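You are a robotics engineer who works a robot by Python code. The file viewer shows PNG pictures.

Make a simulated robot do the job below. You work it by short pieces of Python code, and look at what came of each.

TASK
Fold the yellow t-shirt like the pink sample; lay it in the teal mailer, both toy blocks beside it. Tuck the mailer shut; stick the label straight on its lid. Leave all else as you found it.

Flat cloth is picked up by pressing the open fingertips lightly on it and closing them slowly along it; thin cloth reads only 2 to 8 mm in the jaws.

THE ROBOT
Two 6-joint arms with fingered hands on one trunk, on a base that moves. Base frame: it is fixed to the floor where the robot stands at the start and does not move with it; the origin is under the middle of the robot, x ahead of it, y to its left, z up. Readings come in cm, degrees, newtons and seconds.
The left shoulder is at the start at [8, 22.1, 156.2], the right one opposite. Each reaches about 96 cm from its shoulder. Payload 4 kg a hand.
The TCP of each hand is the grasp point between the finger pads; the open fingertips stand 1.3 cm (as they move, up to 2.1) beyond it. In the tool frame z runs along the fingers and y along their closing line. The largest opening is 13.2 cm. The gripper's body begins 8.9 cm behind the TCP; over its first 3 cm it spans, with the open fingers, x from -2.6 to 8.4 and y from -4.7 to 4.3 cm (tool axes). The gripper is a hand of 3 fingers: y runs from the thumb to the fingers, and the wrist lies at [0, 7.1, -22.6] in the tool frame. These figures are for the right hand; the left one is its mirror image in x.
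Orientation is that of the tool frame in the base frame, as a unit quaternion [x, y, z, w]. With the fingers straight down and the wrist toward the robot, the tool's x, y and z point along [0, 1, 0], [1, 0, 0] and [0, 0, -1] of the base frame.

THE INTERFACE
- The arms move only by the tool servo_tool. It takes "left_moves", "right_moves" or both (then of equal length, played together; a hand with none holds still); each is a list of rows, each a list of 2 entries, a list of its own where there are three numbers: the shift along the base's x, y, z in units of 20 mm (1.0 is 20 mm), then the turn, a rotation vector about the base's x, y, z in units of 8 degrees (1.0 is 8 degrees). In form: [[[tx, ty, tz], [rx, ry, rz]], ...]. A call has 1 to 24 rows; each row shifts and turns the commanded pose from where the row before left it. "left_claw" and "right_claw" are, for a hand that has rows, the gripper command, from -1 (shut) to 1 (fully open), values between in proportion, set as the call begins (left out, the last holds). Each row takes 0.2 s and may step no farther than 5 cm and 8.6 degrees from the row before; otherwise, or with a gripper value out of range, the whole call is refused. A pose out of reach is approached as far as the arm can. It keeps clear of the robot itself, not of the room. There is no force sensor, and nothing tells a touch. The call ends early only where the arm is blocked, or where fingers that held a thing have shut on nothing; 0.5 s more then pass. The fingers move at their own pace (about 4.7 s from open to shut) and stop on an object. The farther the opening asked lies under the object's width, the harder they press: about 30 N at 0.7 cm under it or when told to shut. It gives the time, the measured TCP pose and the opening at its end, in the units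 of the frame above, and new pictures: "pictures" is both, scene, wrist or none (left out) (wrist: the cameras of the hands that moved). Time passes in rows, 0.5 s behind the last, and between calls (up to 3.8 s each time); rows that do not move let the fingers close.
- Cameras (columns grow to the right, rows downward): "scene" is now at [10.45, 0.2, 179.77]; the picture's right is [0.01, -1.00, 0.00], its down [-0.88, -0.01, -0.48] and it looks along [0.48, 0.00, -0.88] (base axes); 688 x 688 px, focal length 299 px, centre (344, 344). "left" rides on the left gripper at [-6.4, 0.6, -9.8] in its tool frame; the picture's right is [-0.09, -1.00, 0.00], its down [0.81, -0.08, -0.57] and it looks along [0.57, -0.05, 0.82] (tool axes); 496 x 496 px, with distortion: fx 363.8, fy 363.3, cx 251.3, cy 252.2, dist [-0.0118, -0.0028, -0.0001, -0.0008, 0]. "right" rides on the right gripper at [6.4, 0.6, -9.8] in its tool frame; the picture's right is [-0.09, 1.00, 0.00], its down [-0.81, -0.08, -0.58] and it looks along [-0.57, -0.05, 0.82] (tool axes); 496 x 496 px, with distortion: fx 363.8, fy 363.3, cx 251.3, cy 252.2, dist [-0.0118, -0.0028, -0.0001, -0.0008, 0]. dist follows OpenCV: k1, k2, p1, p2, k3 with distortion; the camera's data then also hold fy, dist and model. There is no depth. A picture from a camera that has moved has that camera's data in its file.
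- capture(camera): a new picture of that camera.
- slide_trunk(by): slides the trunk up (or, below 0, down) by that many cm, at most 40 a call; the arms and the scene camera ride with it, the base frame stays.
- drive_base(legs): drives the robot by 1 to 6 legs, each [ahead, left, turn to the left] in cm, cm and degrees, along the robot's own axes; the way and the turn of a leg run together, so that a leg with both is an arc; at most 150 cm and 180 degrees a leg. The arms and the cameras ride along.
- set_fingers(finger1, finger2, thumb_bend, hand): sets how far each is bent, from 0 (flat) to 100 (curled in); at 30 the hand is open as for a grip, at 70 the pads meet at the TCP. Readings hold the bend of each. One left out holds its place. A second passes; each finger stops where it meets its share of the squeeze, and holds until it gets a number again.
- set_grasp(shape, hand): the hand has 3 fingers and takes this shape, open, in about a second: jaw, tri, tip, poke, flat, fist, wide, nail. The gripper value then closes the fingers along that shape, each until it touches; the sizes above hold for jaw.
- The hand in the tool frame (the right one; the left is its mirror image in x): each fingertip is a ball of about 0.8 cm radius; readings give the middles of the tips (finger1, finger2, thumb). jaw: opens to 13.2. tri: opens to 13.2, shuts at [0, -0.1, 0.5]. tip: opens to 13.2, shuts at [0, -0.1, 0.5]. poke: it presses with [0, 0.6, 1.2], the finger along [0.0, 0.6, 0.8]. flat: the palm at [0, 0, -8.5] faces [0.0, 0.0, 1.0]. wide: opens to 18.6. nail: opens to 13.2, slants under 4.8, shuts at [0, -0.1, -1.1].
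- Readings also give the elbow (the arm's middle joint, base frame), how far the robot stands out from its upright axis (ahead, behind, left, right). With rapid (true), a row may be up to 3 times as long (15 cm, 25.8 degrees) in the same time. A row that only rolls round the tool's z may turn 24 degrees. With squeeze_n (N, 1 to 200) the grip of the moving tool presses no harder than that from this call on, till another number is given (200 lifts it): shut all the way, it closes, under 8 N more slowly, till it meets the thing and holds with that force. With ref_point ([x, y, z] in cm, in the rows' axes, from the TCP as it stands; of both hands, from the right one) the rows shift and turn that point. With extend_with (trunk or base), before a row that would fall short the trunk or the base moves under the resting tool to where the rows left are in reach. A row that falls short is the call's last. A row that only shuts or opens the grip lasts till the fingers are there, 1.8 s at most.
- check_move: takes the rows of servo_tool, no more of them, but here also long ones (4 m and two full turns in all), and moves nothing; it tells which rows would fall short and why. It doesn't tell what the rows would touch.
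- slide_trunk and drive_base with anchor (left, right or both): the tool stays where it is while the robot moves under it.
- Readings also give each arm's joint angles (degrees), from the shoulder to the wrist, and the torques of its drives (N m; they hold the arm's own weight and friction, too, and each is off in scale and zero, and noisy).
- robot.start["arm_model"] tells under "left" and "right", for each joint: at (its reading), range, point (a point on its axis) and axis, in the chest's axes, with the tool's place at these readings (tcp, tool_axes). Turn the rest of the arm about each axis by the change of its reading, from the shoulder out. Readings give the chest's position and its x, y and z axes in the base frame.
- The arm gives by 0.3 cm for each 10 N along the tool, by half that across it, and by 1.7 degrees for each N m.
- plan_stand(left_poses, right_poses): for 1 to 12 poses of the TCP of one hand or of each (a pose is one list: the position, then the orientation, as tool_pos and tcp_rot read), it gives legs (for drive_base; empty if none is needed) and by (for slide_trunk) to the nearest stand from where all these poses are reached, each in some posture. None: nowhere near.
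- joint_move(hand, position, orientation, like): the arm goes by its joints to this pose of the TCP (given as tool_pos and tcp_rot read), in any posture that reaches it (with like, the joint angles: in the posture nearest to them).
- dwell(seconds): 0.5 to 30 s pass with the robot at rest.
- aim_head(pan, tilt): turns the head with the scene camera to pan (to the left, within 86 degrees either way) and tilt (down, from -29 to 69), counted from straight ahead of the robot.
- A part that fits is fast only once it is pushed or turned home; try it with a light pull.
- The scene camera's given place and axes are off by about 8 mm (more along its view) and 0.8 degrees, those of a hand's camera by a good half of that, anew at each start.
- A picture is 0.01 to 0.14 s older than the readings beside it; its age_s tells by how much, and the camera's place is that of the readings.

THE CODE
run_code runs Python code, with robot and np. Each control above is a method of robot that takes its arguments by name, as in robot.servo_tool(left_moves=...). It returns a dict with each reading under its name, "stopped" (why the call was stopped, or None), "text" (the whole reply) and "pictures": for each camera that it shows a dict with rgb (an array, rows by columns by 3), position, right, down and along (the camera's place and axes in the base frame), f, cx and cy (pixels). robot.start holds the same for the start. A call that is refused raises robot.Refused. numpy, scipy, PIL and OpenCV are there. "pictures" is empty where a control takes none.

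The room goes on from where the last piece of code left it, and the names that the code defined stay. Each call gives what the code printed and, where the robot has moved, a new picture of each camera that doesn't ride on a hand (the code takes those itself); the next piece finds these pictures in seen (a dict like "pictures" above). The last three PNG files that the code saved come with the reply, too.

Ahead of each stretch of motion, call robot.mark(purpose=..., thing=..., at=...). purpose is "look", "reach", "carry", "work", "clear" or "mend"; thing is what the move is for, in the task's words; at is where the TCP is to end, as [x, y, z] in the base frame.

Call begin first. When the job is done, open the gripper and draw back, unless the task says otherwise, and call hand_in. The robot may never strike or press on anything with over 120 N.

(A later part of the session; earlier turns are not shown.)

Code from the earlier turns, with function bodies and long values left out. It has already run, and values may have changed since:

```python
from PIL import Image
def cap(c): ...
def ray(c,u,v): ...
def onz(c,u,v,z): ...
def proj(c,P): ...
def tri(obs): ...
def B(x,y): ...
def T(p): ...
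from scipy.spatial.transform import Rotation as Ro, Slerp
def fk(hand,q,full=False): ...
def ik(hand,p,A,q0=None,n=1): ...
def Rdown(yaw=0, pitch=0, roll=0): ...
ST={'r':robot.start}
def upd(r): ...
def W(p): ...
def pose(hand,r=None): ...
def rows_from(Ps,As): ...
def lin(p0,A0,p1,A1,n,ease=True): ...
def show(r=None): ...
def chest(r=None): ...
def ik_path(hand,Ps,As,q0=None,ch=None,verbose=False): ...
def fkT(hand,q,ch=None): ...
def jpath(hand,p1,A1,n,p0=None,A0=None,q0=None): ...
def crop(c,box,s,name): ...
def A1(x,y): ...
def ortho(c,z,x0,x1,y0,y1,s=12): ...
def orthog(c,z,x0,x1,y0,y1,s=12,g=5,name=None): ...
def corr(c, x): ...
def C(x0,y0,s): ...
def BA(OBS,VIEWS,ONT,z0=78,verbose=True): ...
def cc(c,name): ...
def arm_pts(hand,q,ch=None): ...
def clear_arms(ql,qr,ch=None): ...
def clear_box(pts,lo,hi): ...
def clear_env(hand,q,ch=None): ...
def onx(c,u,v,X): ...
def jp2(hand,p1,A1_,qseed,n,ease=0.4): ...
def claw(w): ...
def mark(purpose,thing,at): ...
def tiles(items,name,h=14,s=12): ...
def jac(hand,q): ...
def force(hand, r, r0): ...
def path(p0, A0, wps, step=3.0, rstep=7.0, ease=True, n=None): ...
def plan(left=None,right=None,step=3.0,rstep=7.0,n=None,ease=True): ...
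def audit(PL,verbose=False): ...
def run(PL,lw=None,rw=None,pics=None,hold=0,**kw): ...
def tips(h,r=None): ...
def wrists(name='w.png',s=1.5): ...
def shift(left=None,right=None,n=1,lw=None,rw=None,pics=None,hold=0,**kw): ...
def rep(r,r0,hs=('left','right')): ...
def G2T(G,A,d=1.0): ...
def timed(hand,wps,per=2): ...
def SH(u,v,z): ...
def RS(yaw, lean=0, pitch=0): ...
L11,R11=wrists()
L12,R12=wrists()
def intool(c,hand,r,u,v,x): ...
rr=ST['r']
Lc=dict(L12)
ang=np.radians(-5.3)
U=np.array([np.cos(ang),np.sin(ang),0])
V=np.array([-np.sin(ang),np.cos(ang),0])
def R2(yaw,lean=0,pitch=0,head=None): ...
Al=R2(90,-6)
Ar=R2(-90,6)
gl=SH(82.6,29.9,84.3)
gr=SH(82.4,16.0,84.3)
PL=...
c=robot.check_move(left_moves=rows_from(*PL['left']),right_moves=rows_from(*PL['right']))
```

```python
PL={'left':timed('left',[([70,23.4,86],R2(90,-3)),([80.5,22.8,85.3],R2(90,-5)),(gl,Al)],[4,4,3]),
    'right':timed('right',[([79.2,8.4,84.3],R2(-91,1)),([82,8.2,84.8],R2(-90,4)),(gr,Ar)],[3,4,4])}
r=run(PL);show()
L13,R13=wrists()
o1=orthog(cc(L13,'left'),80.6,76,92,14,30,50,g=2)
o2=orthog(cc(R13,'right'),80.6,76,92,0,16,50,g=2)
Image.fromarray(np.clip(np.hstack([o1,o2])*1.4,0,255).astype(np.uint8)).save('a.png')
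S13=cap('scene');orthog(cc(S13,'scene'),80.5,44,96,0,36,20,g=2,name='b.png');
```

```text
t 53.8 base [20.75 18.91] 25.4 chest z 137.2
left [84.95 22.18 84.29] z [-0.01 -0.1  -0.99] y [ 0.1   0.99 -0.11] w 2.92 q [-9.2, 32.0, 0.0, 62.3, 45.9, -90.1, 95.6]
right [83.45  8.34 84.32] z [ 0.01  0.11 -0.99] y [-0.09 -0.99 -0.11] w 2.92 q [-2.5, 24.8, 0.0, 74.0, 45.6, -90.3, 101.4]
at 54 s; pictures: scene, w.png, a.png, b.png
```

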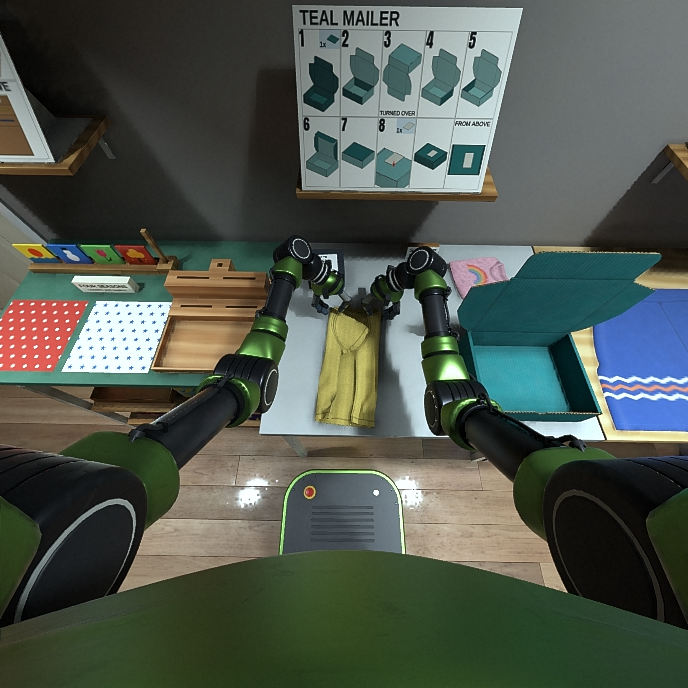

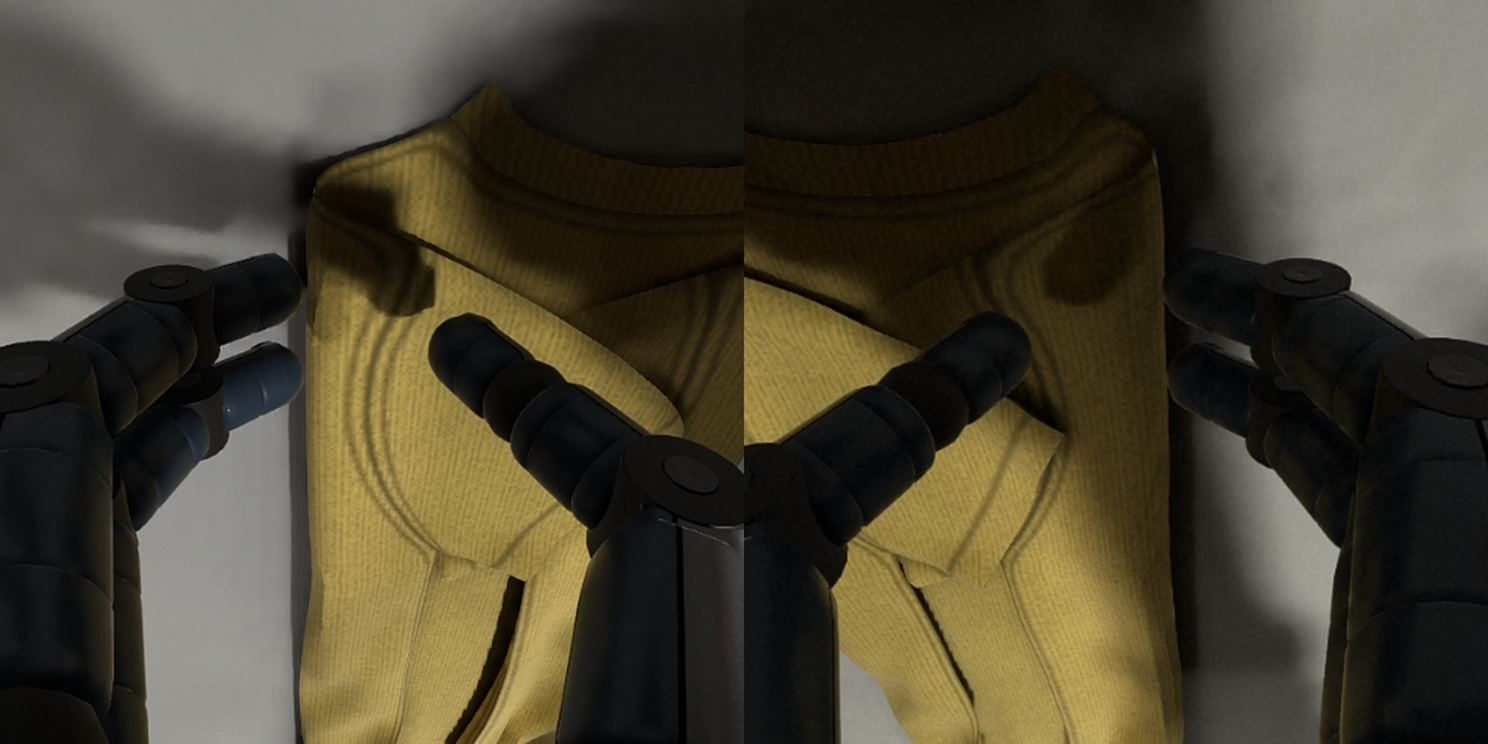

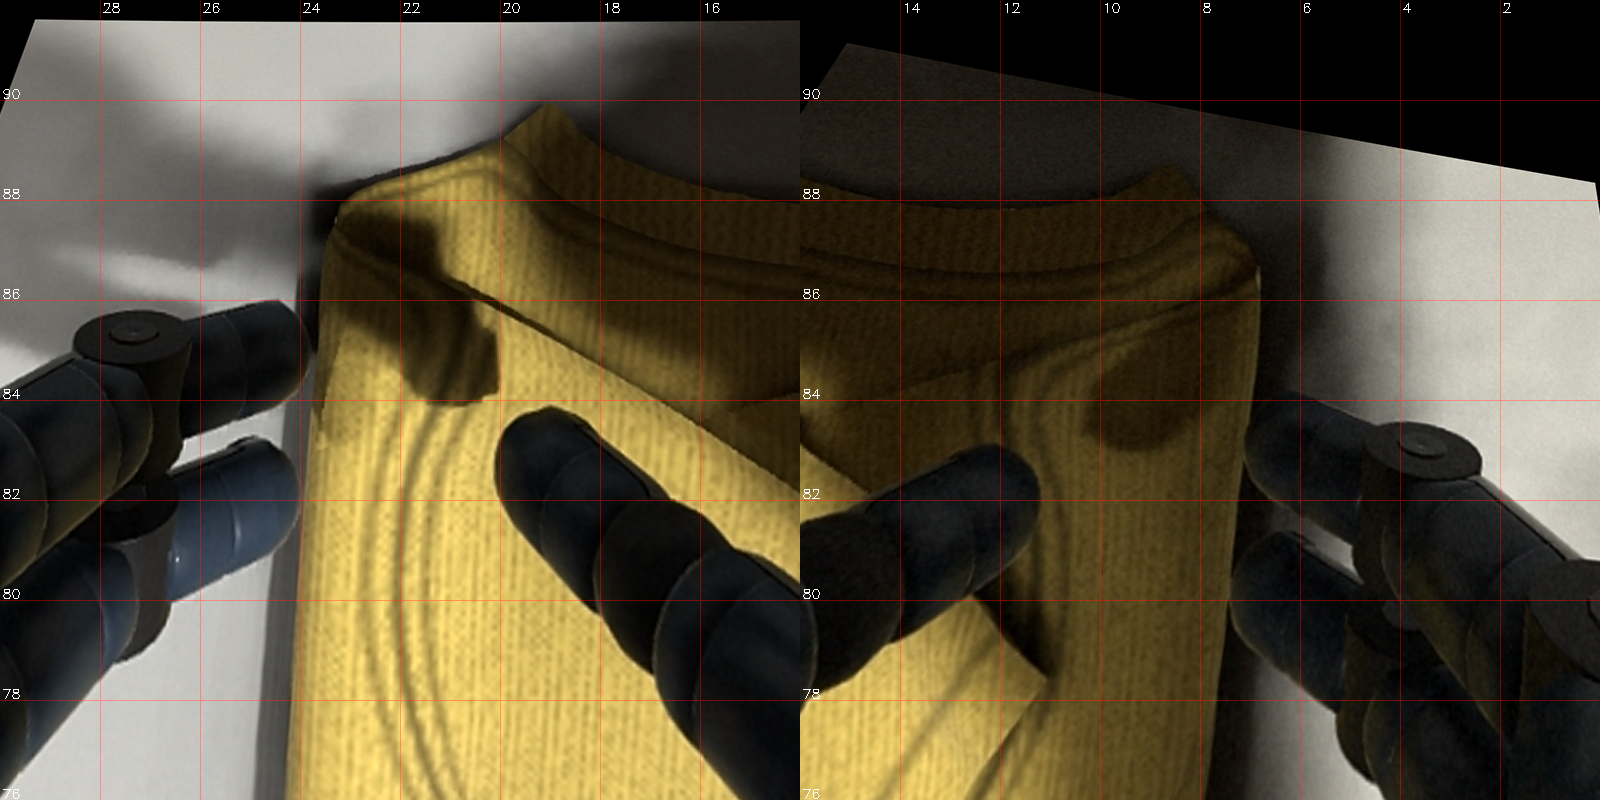

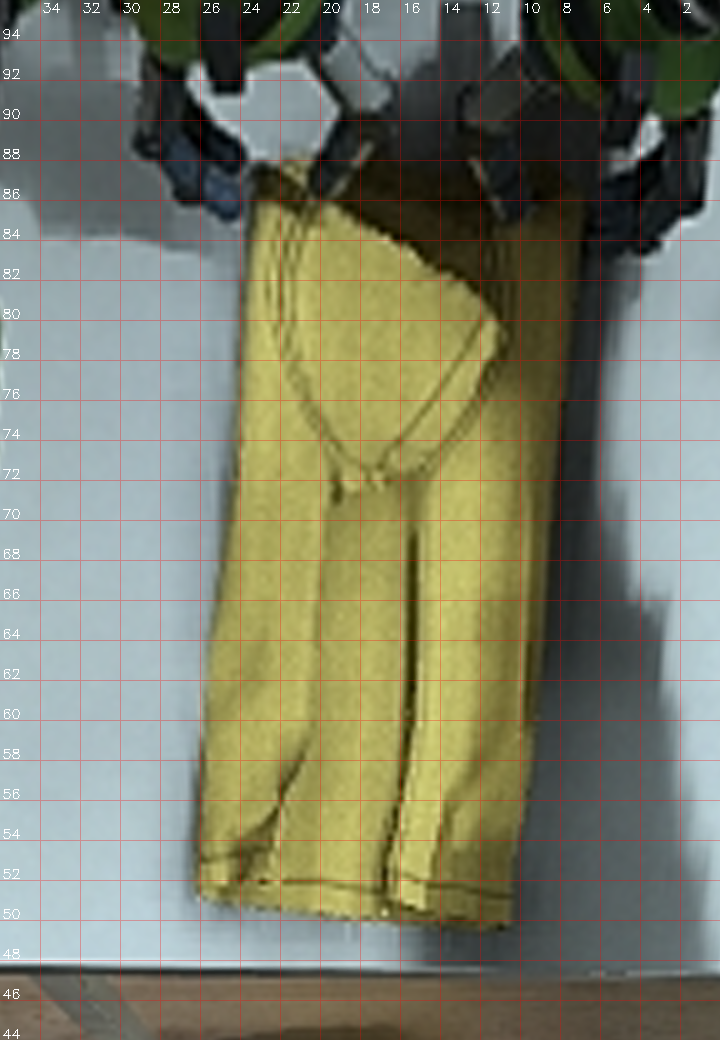

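```python
r0=ST['r']
PL={'left':timed('left',[([85.0,22.3,82.4],Al),([85.0,22.3,81.62],Al)],[3,3]),
    'right':timed('right',[([83.6,8.35,82.4],Ar),([83.6,8.35,81.62],Ar)],[3,3])}
r=run(PL);rep(r,r0)
L14,R14=wrists()
```

```text
left [85.06 22.24 81.67] F [-0.03  0.55  1.95] bend [61.0, 61.0, 61.0] w 2.92 tipz [80.87 80.95 81.57]
right [83.68  8.37 81.7 ] F [ 0.15 -0.24  1.1 ] bend [61.0, 61.0, 61.0] w 2.92 tipz [80.92 80.89 81.62]
at 56 s; pictures: scene, w.png
```

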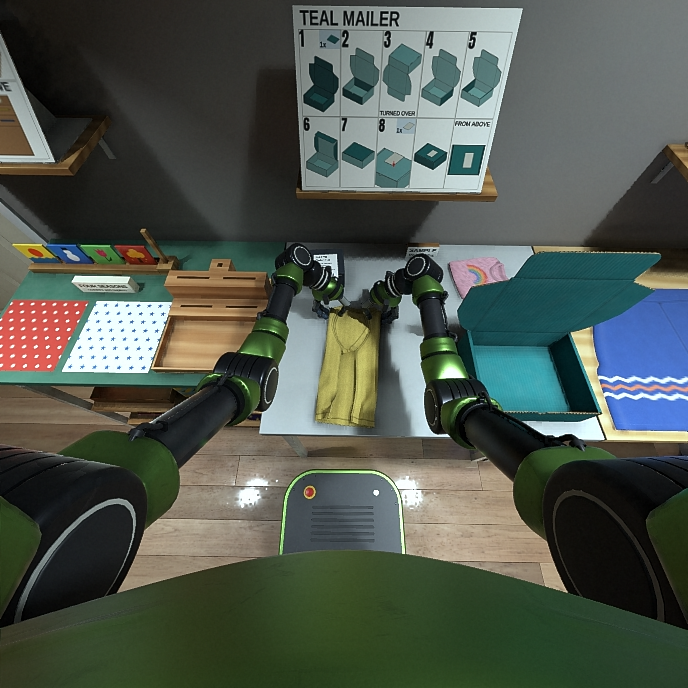

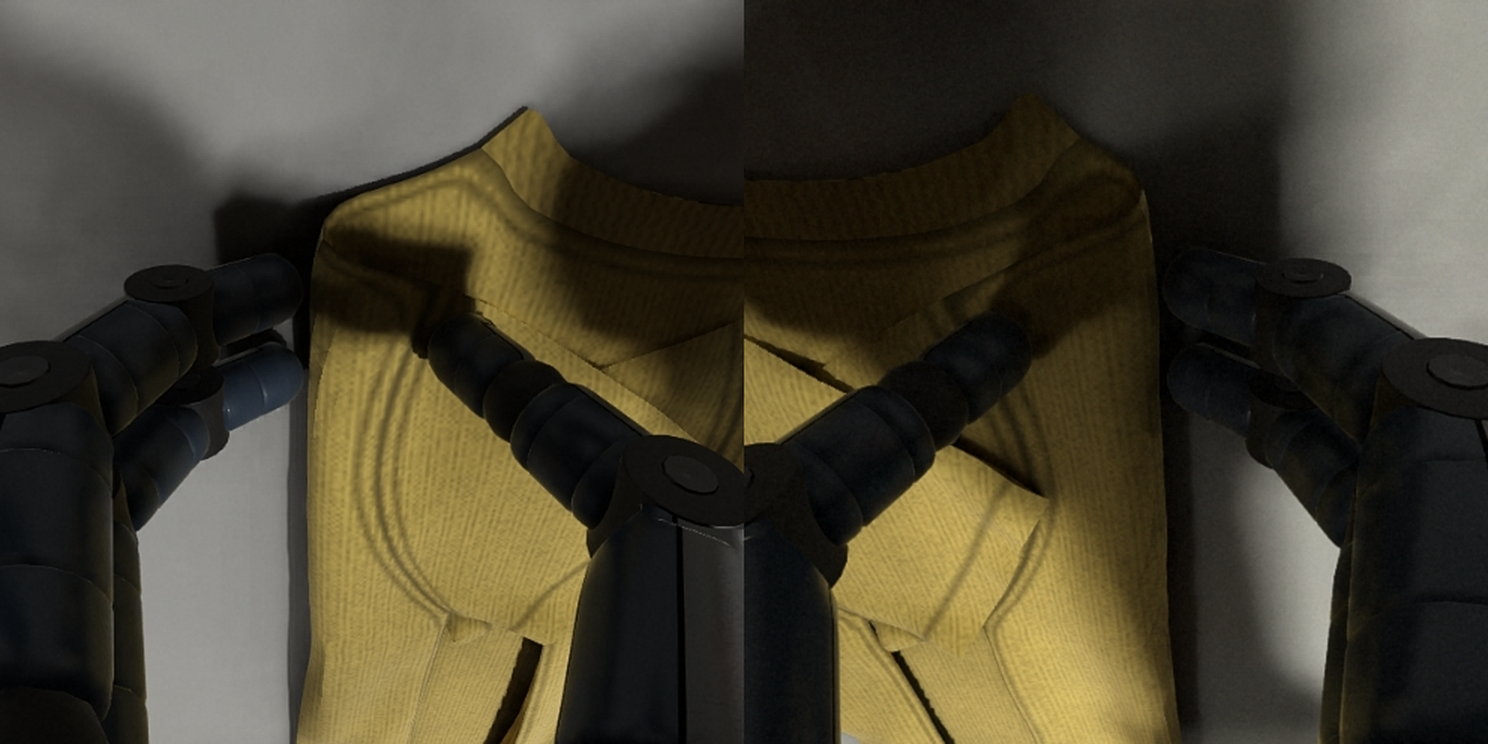

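```python
Al=R2(90,-3);Ar=R2(-90,3)
PL={'left':timed('left',[([85.0,22.25,81.38],Al)],[2]),'right':timed('right',[([83.65,8.4,81.38],Ar)],[2])}
mark('work','yellow t-shirt',[84.9,20.9,81.5])
r=run(PL);rep(r,r0)
dz=np.array([0,0,-.08])
r=shift(-V*1.4+dz,V*1.4+dz,n=3,lw=0,rw=0,hold=4);rep(r,r0)
print(tips('left'),tips('right'))
L15,R15=wrists()
S15=cap('scene');orthog(cc(S15,'scene'),80.5,44,96,0,36,20,g=2,name='b.png');
```

```text
left [85.02 22.27 81.54] F [ 1.25 -0.76  4.83] bend [61.0, 61.0, 60.0] w 3.12 tipz [80.85 80.93 81.24]
right [83.65  8.39 81.63] F [1.43 1.26 5.32] bend [61.0, 61.0, 61.0] w 2.88 tipz [80.97 81.04 81.42]
left [84.86 20.95 81.58] F [-0.03 -0.22  8.12] bend [71.0, 71.0, 68.0] w 0.0 tipz [81.06 80.98 81.31]
right [83.83  9.83 81.59] F [-0.24  0.6   7.3 ] bend [70.0, 71.0, 67.0] w 0.12 tipz [80.97 80.96 81.35]
[[86.08 21.21 81.06]
 [83.68 21.36 80.98]
 [84.78 19.74 81.31]] [[84.92  9.12 80.97]
 [82.55  9.38 80.96]
 [83.92 10.98 81.35]]
at 60 s; pictures: scene, w.png, b.png
```

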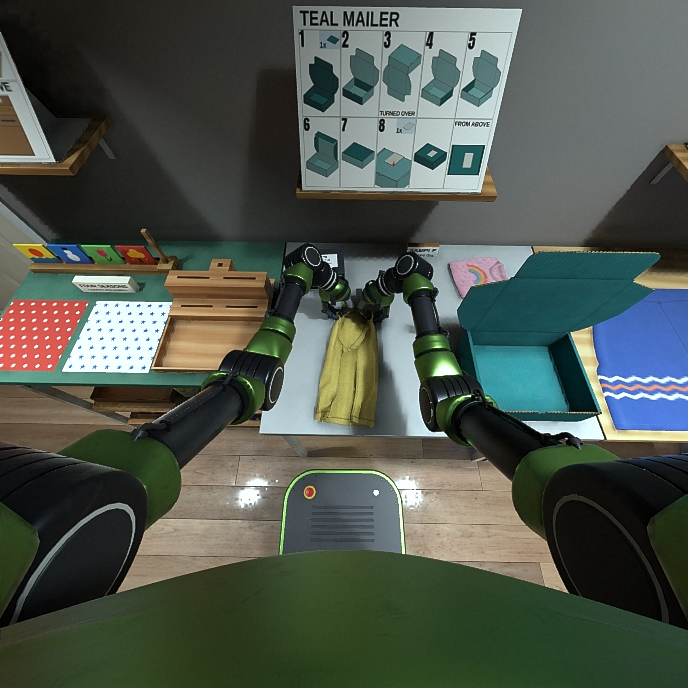

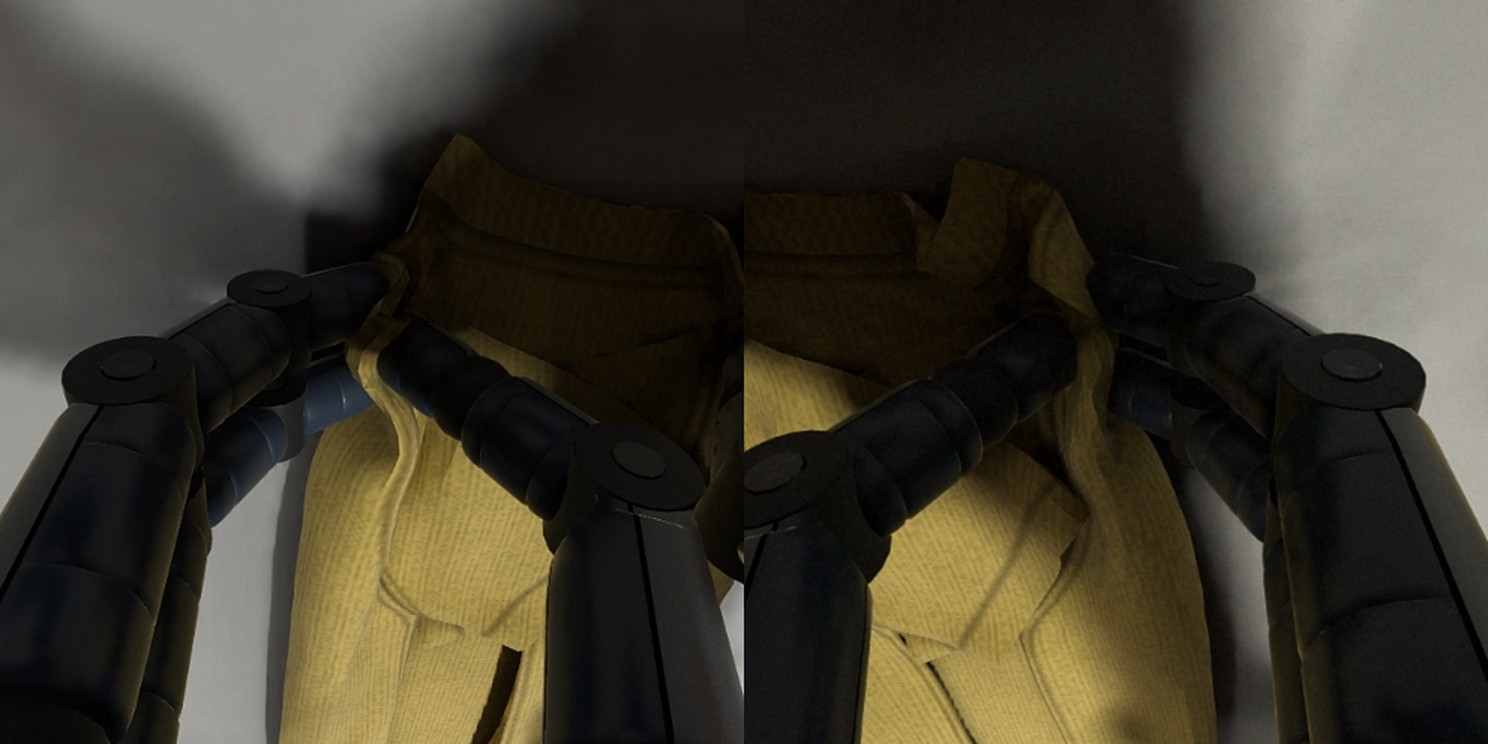

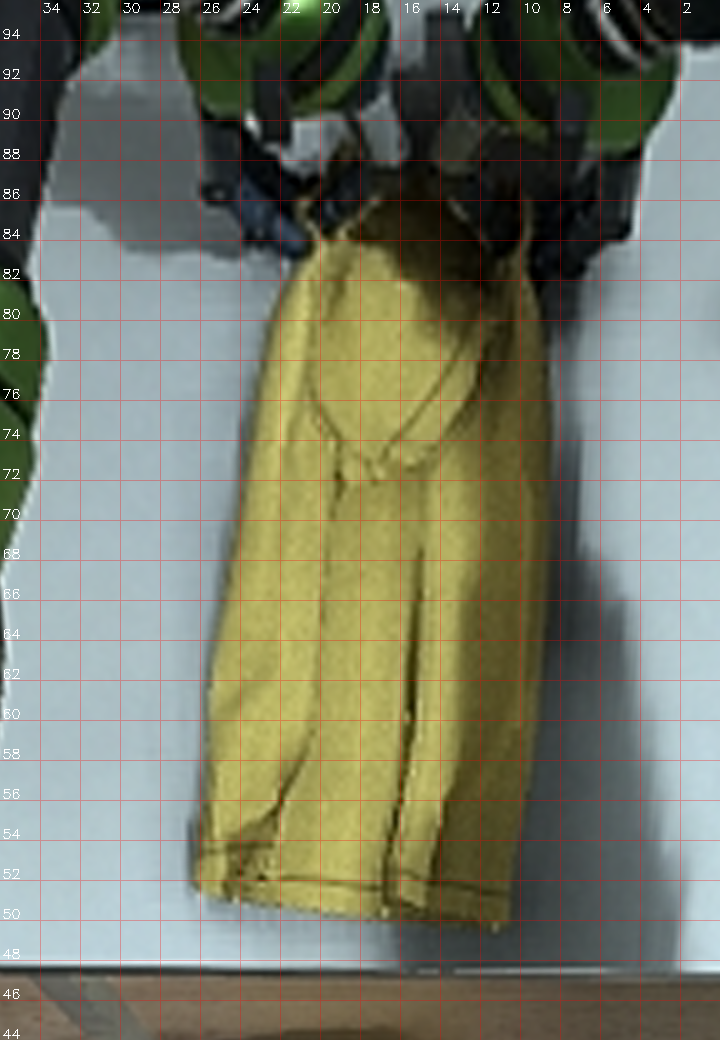

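```python
for h in('left','right'):
    p=pose(h)[0];print(h,p@U,p@V)
cp,cA=chest()
def seg3(le,pe,vl=28.9,vr=17.1):
    out={}
    for h,yaw,sg,v in (('left',90,-1,vl),('right',-90,1,vr)):
        out[h]=[(SH(u,v,z),R2(yaw,sg*l,p)) for u,z,p,l in ((61.5,93,40,10),(59.5,91.8,52,(10+le)/2),(57.6,89.8,65,le),(56.2,87.2,78,le),(55.2,84.2,pe,le))]
    return out
for back in (14,18):
  for le in (10,18,25):
    ch=(cp+W([-back,1.3,0]),cA);s3=seg3(le,90);Q={}
    for h in s3:
        Ps,As=path(*s3[h][0],s3[h][1:],n=14,ease=False)
        Q[h],E=ik_path(h,Ps,As,ch=ch)
        print(back,le,h,'err',E.max().round(2),'q5',Q[h][::2,4].round(),'q6',Q[h][::2,5].round(),'q7',Q[h][::2,6].round(),'end',Q[h][-1,:4].round())
    print('  arms',min(clear_arms(a,b,ch) for a,b in zip(Q['left'],Q['right'])).round(1))
```

```text
left 82.56669063056954 28.69480089346881
right 82.56116364268921 17.529995948804306
14 10 left err 0.0 q5 [ 49.  51.  54.  61.  70.  83.  98. 112.] q6 [-75. -67. -60. -53. -46. -43. -42. -46.] q7 [ 79.  71.  60.  47.  31.  12. -10. -30.] end [-14. -16.   0.  85.]
14 10 right err 0.0 q5 [ 45.  46.  50.  57.  68.  85. 105. 123.] q6 [-71. -62. -53. -45. -37. -33. -32. -37.] q7 [ 84.  75.  65.  52.  34.  11. -15. -39.] end [-14. -20.   0.  88.]
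  arms 4.0
14 18 left err 0.0 q5 [ 49.  54.  60.  68.  76.  85.  94. 103.] q6 [-75. -69. -65. -62. -59. -57. -57. -59.] q7 [ 79.  69.  56.  42.  26.  10.  -7. -25.] end [ -7. -14.   0.  83.]
14 18 right err 0.0 q5 [ 45.  50.  57.  66.  76.  86.  98. 109.] q6 [-71. -64. -58. -54. -51. -48. -48. -51.] q7 [ 84.  73.  60.  44.  27.   9. -10. -29.] end [ -6. -19.   0.  87.]
  arms 4.0
14 25 left err 0.0 q5 [49. 56. 64. 72. 80. 85. 92. 98.] q6 [-75. -71. -69. -69. -70. -68. -68. -70.] q7 [ 79.  68.  54.  40.  26.  10.  -5. -22.] end [ -2. -11.   0.  81.]
14 25 right err 0.0 q5 [ 45.  53.  62.  71.  79.  86.  94. 102.] q6 [-71. -66. -63. -62. -63. -61. -61. -63.] q7 [ 84.  72.  57.  42.  26.  10.  -7. -24.] end [  1. -17.   0.  85.]
  arms 4.0
18 10 left err 0.0 q5 [ 49.  51.  55.  61.  70.  82.  96. 110.] q6 [-75. -68. -61. -54. -48. -45. -44. -47.] q7 [ 78.  70.  59.  47.  31.  13.  -8. -28.] end [-12. -10.   0.  80.]
18 10 right err 0.0 q5 [ 45.  47.  50.  57.  67.  83. 102. 119.] q6 [-71. -63. -55. -46. -39. -35. -34. -38.] q7 [ 83.  75.  65.  52.  36.  14. -11. -35.] end [-12. -15.   0.  84.]
  arms 4.0
18 18 left err 0.0 q5 [ 49.  54.  61.  68.  76.  84.  93. 103.] q6 [-75. -70. -66. -63. -60. -58. -58. -60.] q7 [ 78.  68.  56.  42.  27.  11.  -6. -24.] end [-6. -8.  0. 78.]
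18 18 right err 0.0 q5 [ 45.  50.  57.  66.  75.  85.  96. 108.] q6 [-71. -65. -59. -55. -52. -49. -49. -51.] q7 [ 83.  73.  60.  45.  29.  11.  -8. -27.] end [ -5. -13.   0.  83.]
  arms 4.0
18 25 left err 0.0 q5 [49. 57. 65. 73. 79. 85. 91. 98.] q6 [-75. -71. -69. -70. -70. -69. -68. -70.] q7 [ 78.  67.  54.  40.  26.  11.  -5. -22.] end [-2. -5.  0. 75.]
18 25 right err 0.0 q5 [ 45.  53.  62.  71.  79.  86.  93. 101.] q6 [-71. -66. -63. -63. -63. -61. -61. -62.] q7 [ 83.  71.  57.  42.  27.  11.  -6. -23.] end [  1. -11.   0.  81.]
  arms 4.0
at 60 s; pictures: none, as the robot has not moved
```

```python
W1={}
for h,yaw,sg,v0,v1 in (('left',90,-1,28.7,28.95),('right',-90,1,17.5,17.1)):
    W1[h]=[(SH(u,v0+(v1-v0)*s,z),R2(yaw,sg*l,p)) for u,z,p,l,s in ((82.2,84.5,7,5,.3),(80.6,88.3,18,8,.7),(78.2,91.2,29,10,1),(75.5,93,40,10,1))]
PL={h:timed(h,W1[h],[3,2,2,3]) for h in W1}
audit(PL)
mark('work','yellow t-shirt',SH(55,23,84))
r=run(PL);show()
L16,R16=wrists()
S16=cap('scene');crop(S16,(270,240,440,440),6,'b.png')
```

```text
left n 10 ikerr 0.0 qend [-10.   1.   0. 111.  49. -75.  79.] maxdq 9.0 env {'lid': 32.6, 'wingL': 27.4, 'wingR': 61.3, 'box': 32.5, 'shelf': 6.5, 'wingLlow': 28.1}
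right n 10 ikerr 0.0 qend [ -7.  -4.   0. 117.  45. -71.  84.] maxdq 8.0 env {'lid': 9.2, 'wingL': 3.5, 'wingR': 38.1, 'box': 14.5, 'shelf': 8.6, 'wingLlow': 8.2}
arms 2.1
t 63.4 base [20.75 18.91] 25.4 chest z 137.2
left [77.8  21.83 92.66] z [ 0.62 -0.23 -0.75] y [ 0.2   0.97 -0.13] w 0.0 q [-10.8, 0.1, 0.0, 111.6, 48.3, -74.3, 79.1]
right [76.64 10.03 92.64] z [ 0.64  0.11 -0.76] y [ 0.02 -0.99 -0.13] w 0.12 q [-6.7, -4.9, 0.0, 117.2, 44.4, -70.8, 84.2]
at 63 s; pictures: scene, w.png, b.png
```

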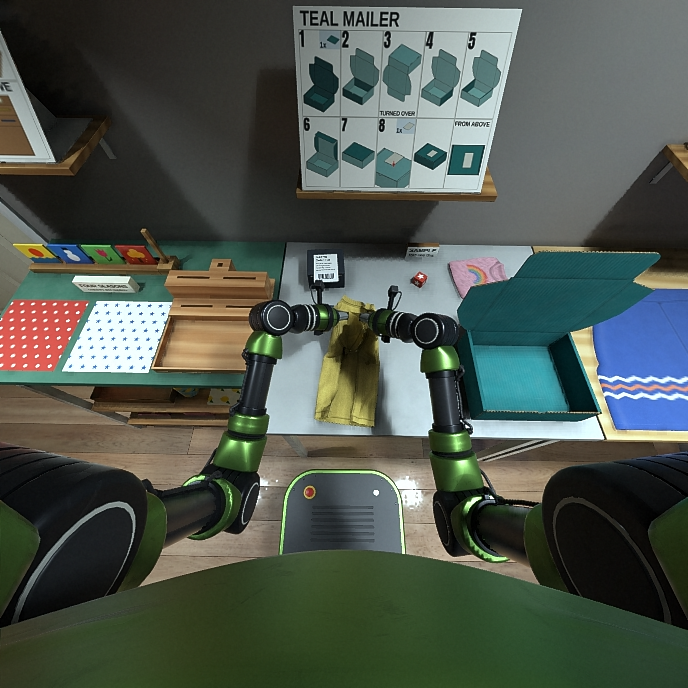

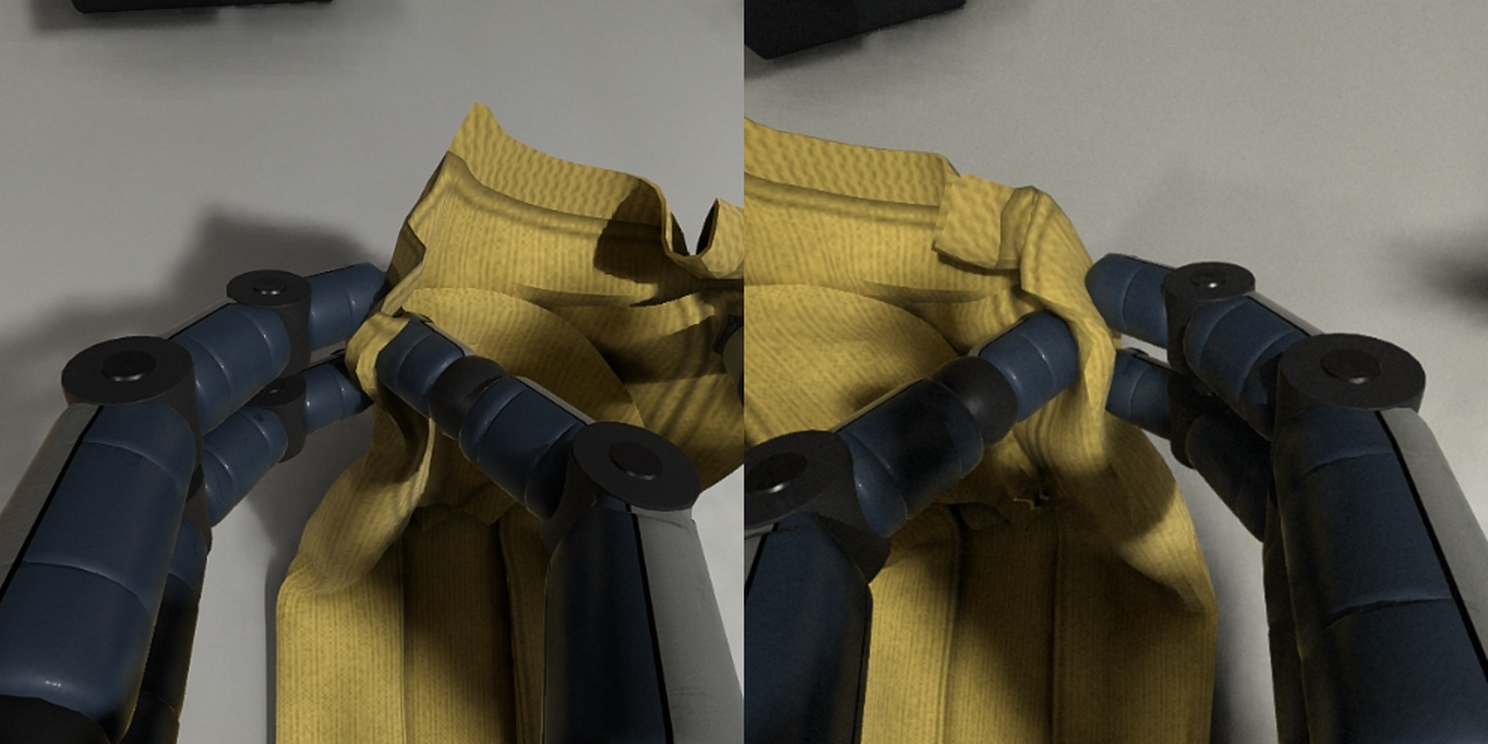

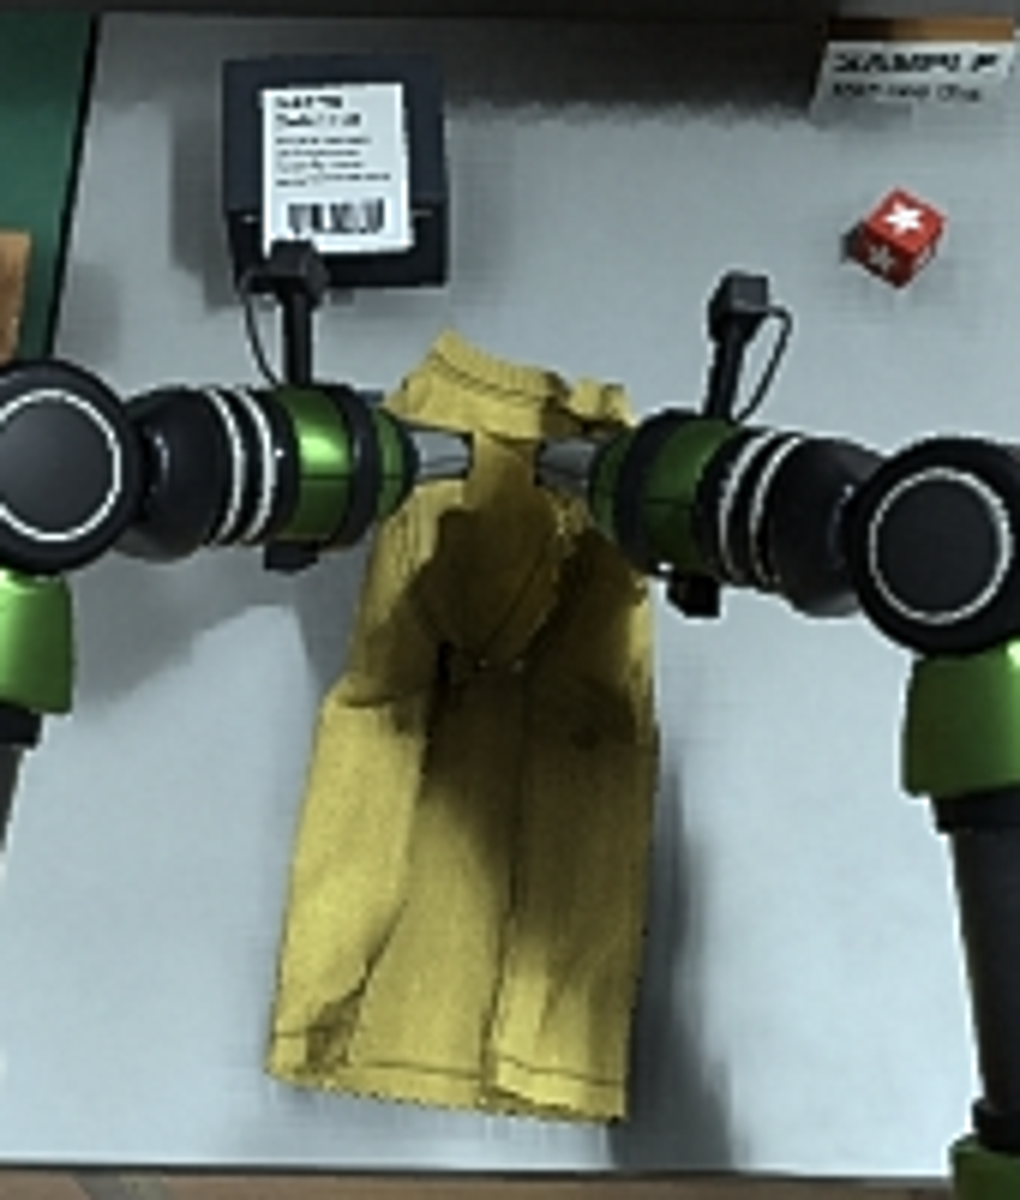

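```python
r=upd(robot.drive_base(legs=[[-13.9,1.3,0]]));show()
s3=seg3(12,90,vl=29.1,vr=16.7)
PL={h:timed(h,s3[h][1:4],[3,3,3]) for h in s3}
audit(PL)
r=run(PL);show()
L17,R17=wrists()
S17=cap('scene');orthog(cc(S17,'scene'),80.6,40,80,0,36,25,g=2,name='b.png');
```

```text
t 64.6 base [ 6.3 19.9] 25.4 chest z 137.19
left [63.11 23.21 93.  ] z [ 0.62 -0.23 -0.75] y [ 0.2   0.97 -0.13] w 0.0 q [-10.8, 0.2, 0.0, 111.5, 48.3, -74.3, 79.1]
right [61.93 11.38 92.97] z [ 0.65  0.11 -0.76] y [ 0.02 -0.99 -0.13] w 0.12 q [-6.7, -4.9, 0.0, 117.1, 44.5, -70.7, 84.1]
left n 9 ikerr 0.0 qend [-11. -17.   0.  98.  88. -47.   5.] maxdq 12.0 env {'lid': 37.4, 'wingL': 32.2, 'wingR': 65.2, 'box': 35.6, 'shelf': 31.7, 'wingLlow': 33.1}
right n 9 ikerr 0.0 qend [-10. -21.   0. 102.  90. -38.   3.] maxdq 14.0 env {'lid': 25.2, 'wingL': 20.7, 'wingR': 47.0, 'box': 16.5, 'shelf': 33.2, 'wingLlow': 21.4}
arms 4.1
t 67.7 base [ 6.31 19.89] 25.4 chest z 137.2
left [59.11 23.76 86.92] z [ 0.93 -0.3  -0.21] y [ 0.29  0.95 -0.05] w 0.0 q [-10.9, -16.9, 0.0, 98.3, 87.8, -46.5, 5.0]
right [57.99 11.36 86.92] z [ 0.97  0.12 -0.21] y [ 0.12 -0.99 -0.04] w 0.16 q [-9.3, -21.8, 0.0, 101.9, 90.5, -37.9, 3.2]
at 68 s; pictures: scene, w.png, b.png
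```

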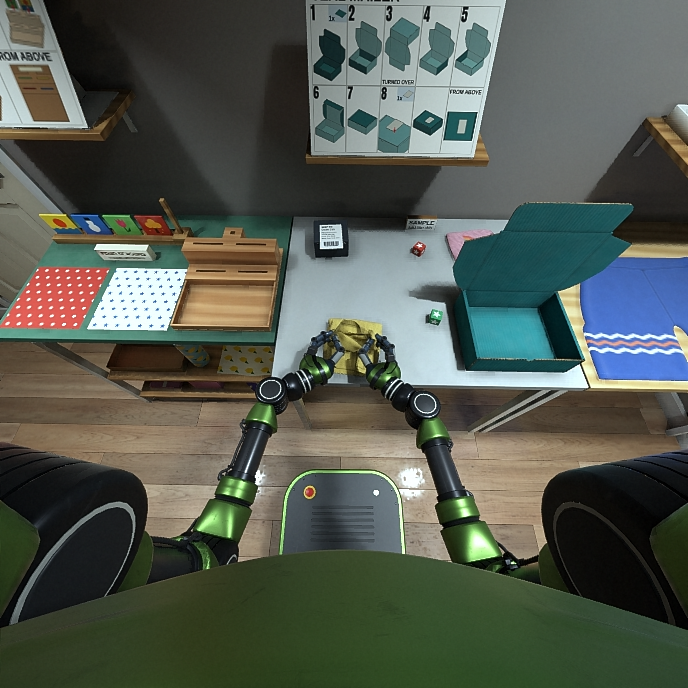

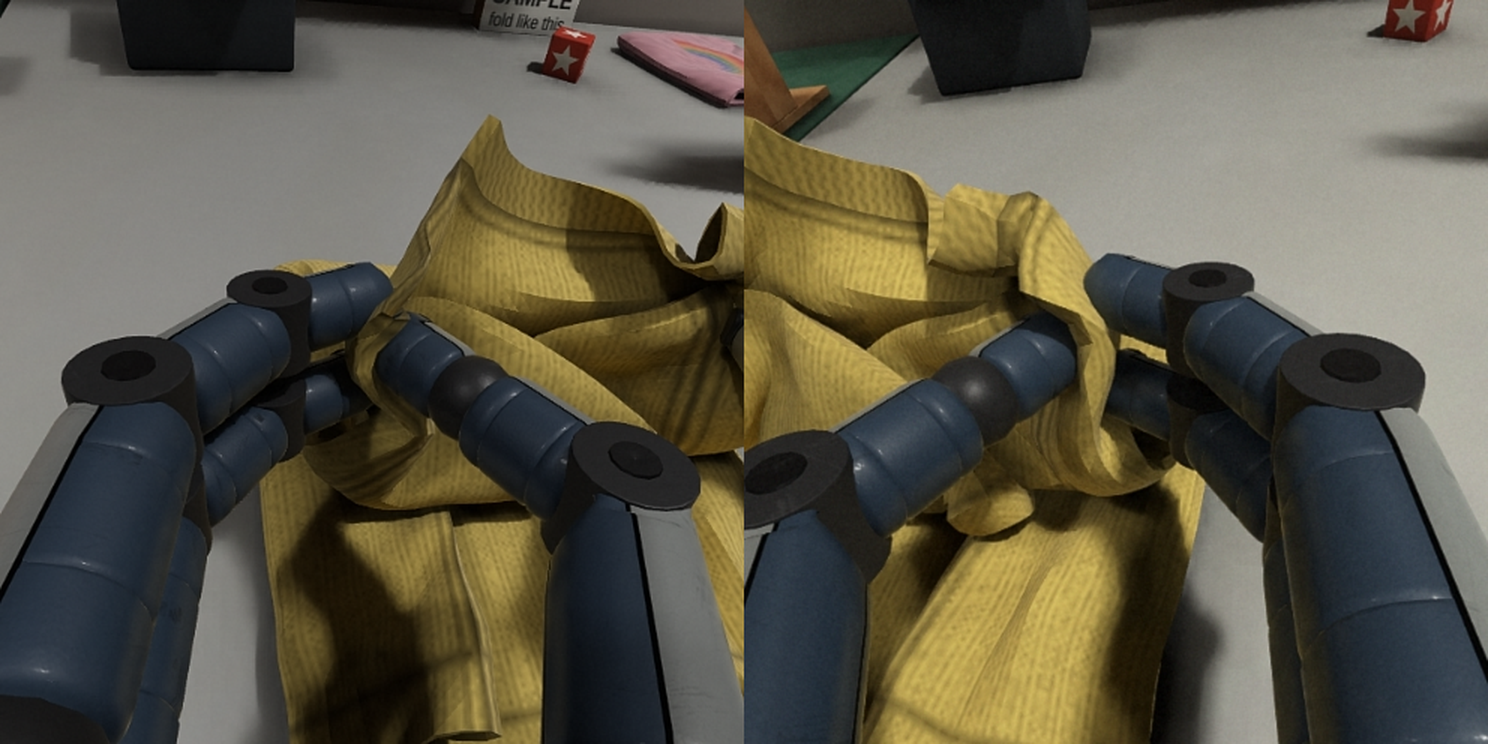

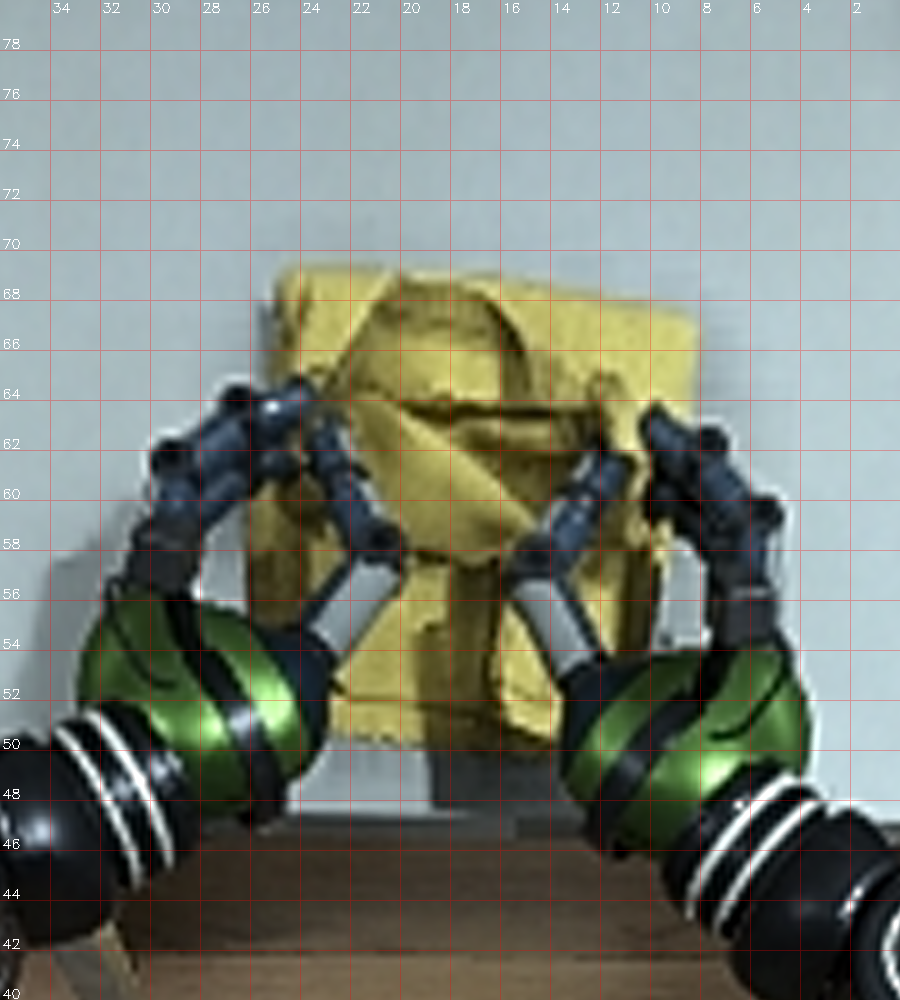

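```python
def both(wps,vl=29.1,vr=16.7,le=12):
    return {h:[(SH(u,v,z),R2(yaw,sg*le,p)) for u,z,p in wps] for h,yaw,sg,v in (('left',90,-1,vl),('right',-90,1,vr))}
w=both([(61,91.5,70),(66,93.6,62),(71.5,92.8,58),(73,91.2,58)])
PL={h:timed(h,w[h],[3,3,3,2]) for h in w}
audit(PL)
mark('mend','yellow t-shirt',SH(73,23,91.2))
r=run(PL);show()
L18,R18=wrists()
S18=cap('scene');orthog(cc(S18,'scene'),80.6,40,80,0,36,25,g=2,name='b.png');
```

```text
left n 11 ikerr 0.0 qend [ -8.  11.   0.  87.  62. -59.  48.] maxdq 10.0 env {'lid': 34.1, 'wingL': 28.7, 'wingR': 63.1, 'box': 34.4, 'shelf': 24.0, 'wingLlow': 29.5}
right n 11 ikerr 0.0 qend [ -3.   5.   0.  94.  59. -56.  53.] maxdq 12.0 env {'lid': 17.6, 'wingL': 14.3, 'wingR': 41.6, 'box': 14.1, 'shelf': 25.6, 'wingLlow': 14.7}
arms 5.0
t 71.0 base [ 6.31 19.89] 25.4 chest z 137.2
left [75.35 22.24 91.17] z [ 0.81 -0.28 -0.52] y [ 0.27  0.96 -0.1 ] w 0.0 q [-8.7, 10.2, 0.0, 88.4, 61.3, -59.1, 49.1]
right [74.19  9.88 91.21] z [ 0.84  0.13 -0.52] y [ 0.08 -0.99 -0.11] w 0.16 q [-2.9, 4.5, 0.0, 95.5, 58.6, -55.6, 53.5]
at 71 s; pictures: scene, w.png, b.png
```

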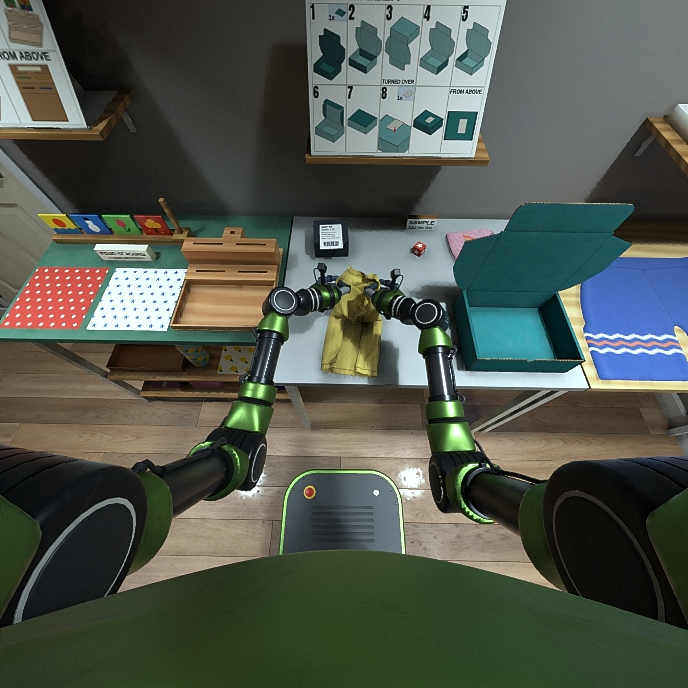

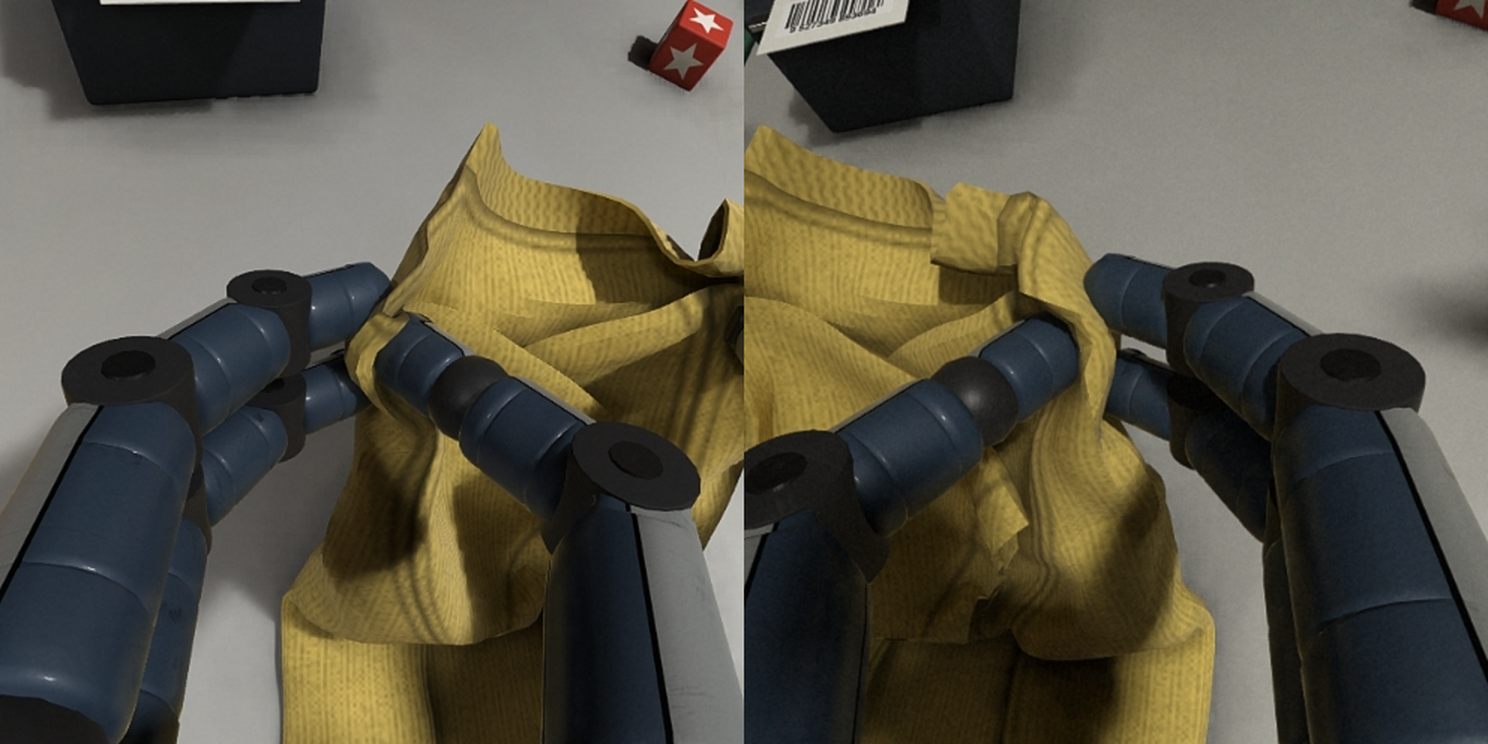

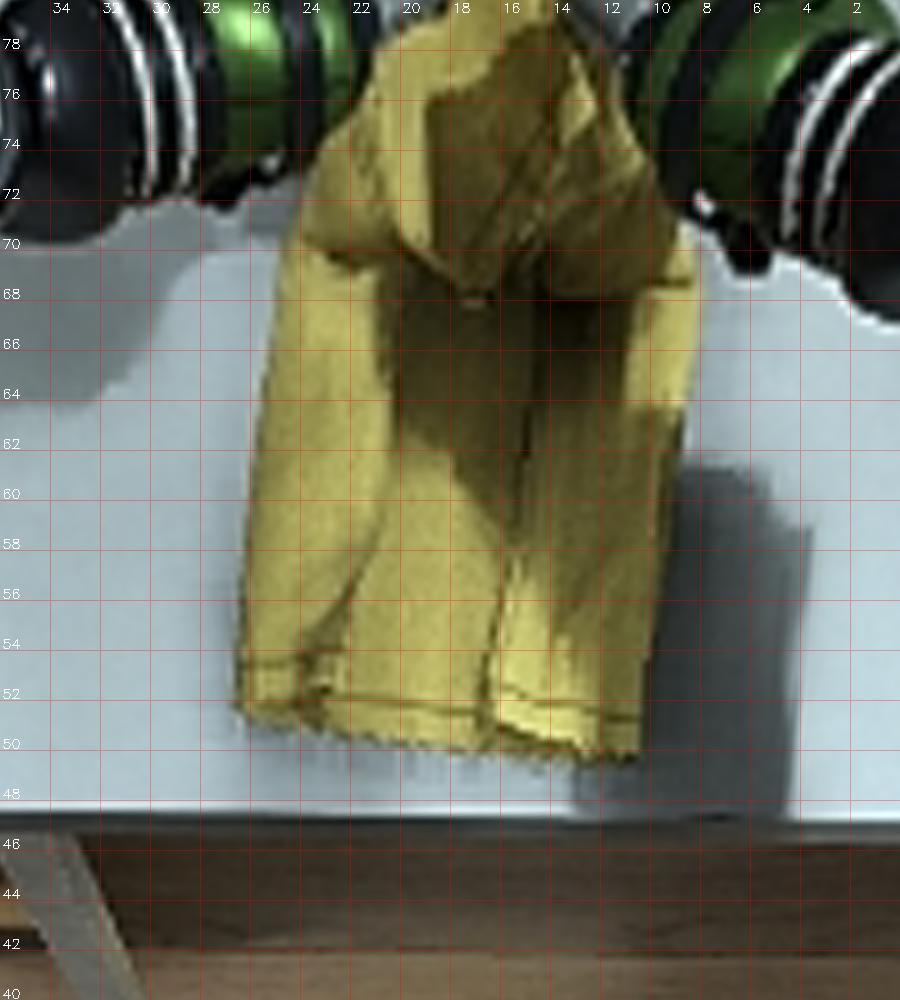

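```python
w=both([(68.5,91.4,62),(63.7,90.1,70),(60.2,87.3,80),(57.2,84.3,92)],vl=29.15,vr=16.65)
PL={h:timed(h,w[h],[3,3,3,4]) for h in w}
audit(PL)
mark('work','yellow t-shirt',SH(57,23,84.3))
r=run(PL);show()
L19,R19=wrists()
S19=cap('scene');orthog(cc(S19,'scene'),80.6,40,80,0,36,25,g=2,name='b.png');
```

```text
left n 13 ikerr 0.0 qend [-11. -12.   0.  80. 111. -51. -31.] maxdq 10.0 env {'lid': 34.1, 'wingL': 28.7, 'wingR': 63.0, 'box': 34.4, 'shelf': 24.0, 'wingLlow': 29.4}
right n 13 ikerr 0.0 qend [-10. -17.   0.  84. 118. -43. -37.] maxdq 11.0 env {'lid': 17.6, 'wingL': 14.4, 'wingR': 41.6, 'box': 13.2, 'shelf': 25.6, 'wingLlow': 14.7}
arms 5.0
t 74.0 base [ 6.31 19.89] 25.4 chest z 137.2
left [59.65 23.69 84.35] z [ 0.95 -0.3   0.04] y [ 0.3   0.95 -0.  ] w 0.0 q [-10.8, -12.2, 0.0, 80.5, 111.2, -51.3, -31.4]
right [58.5  11.32 84.29] z [0.99 0.12 0.03] y [ 0.12 -0.99  0.  ] w 0.16 q [-9.4, -17.2, 0.0, 84.6, 118.2, -43.6, -37.0]
at 74 s; pictures: scene, w.png, b.png
```

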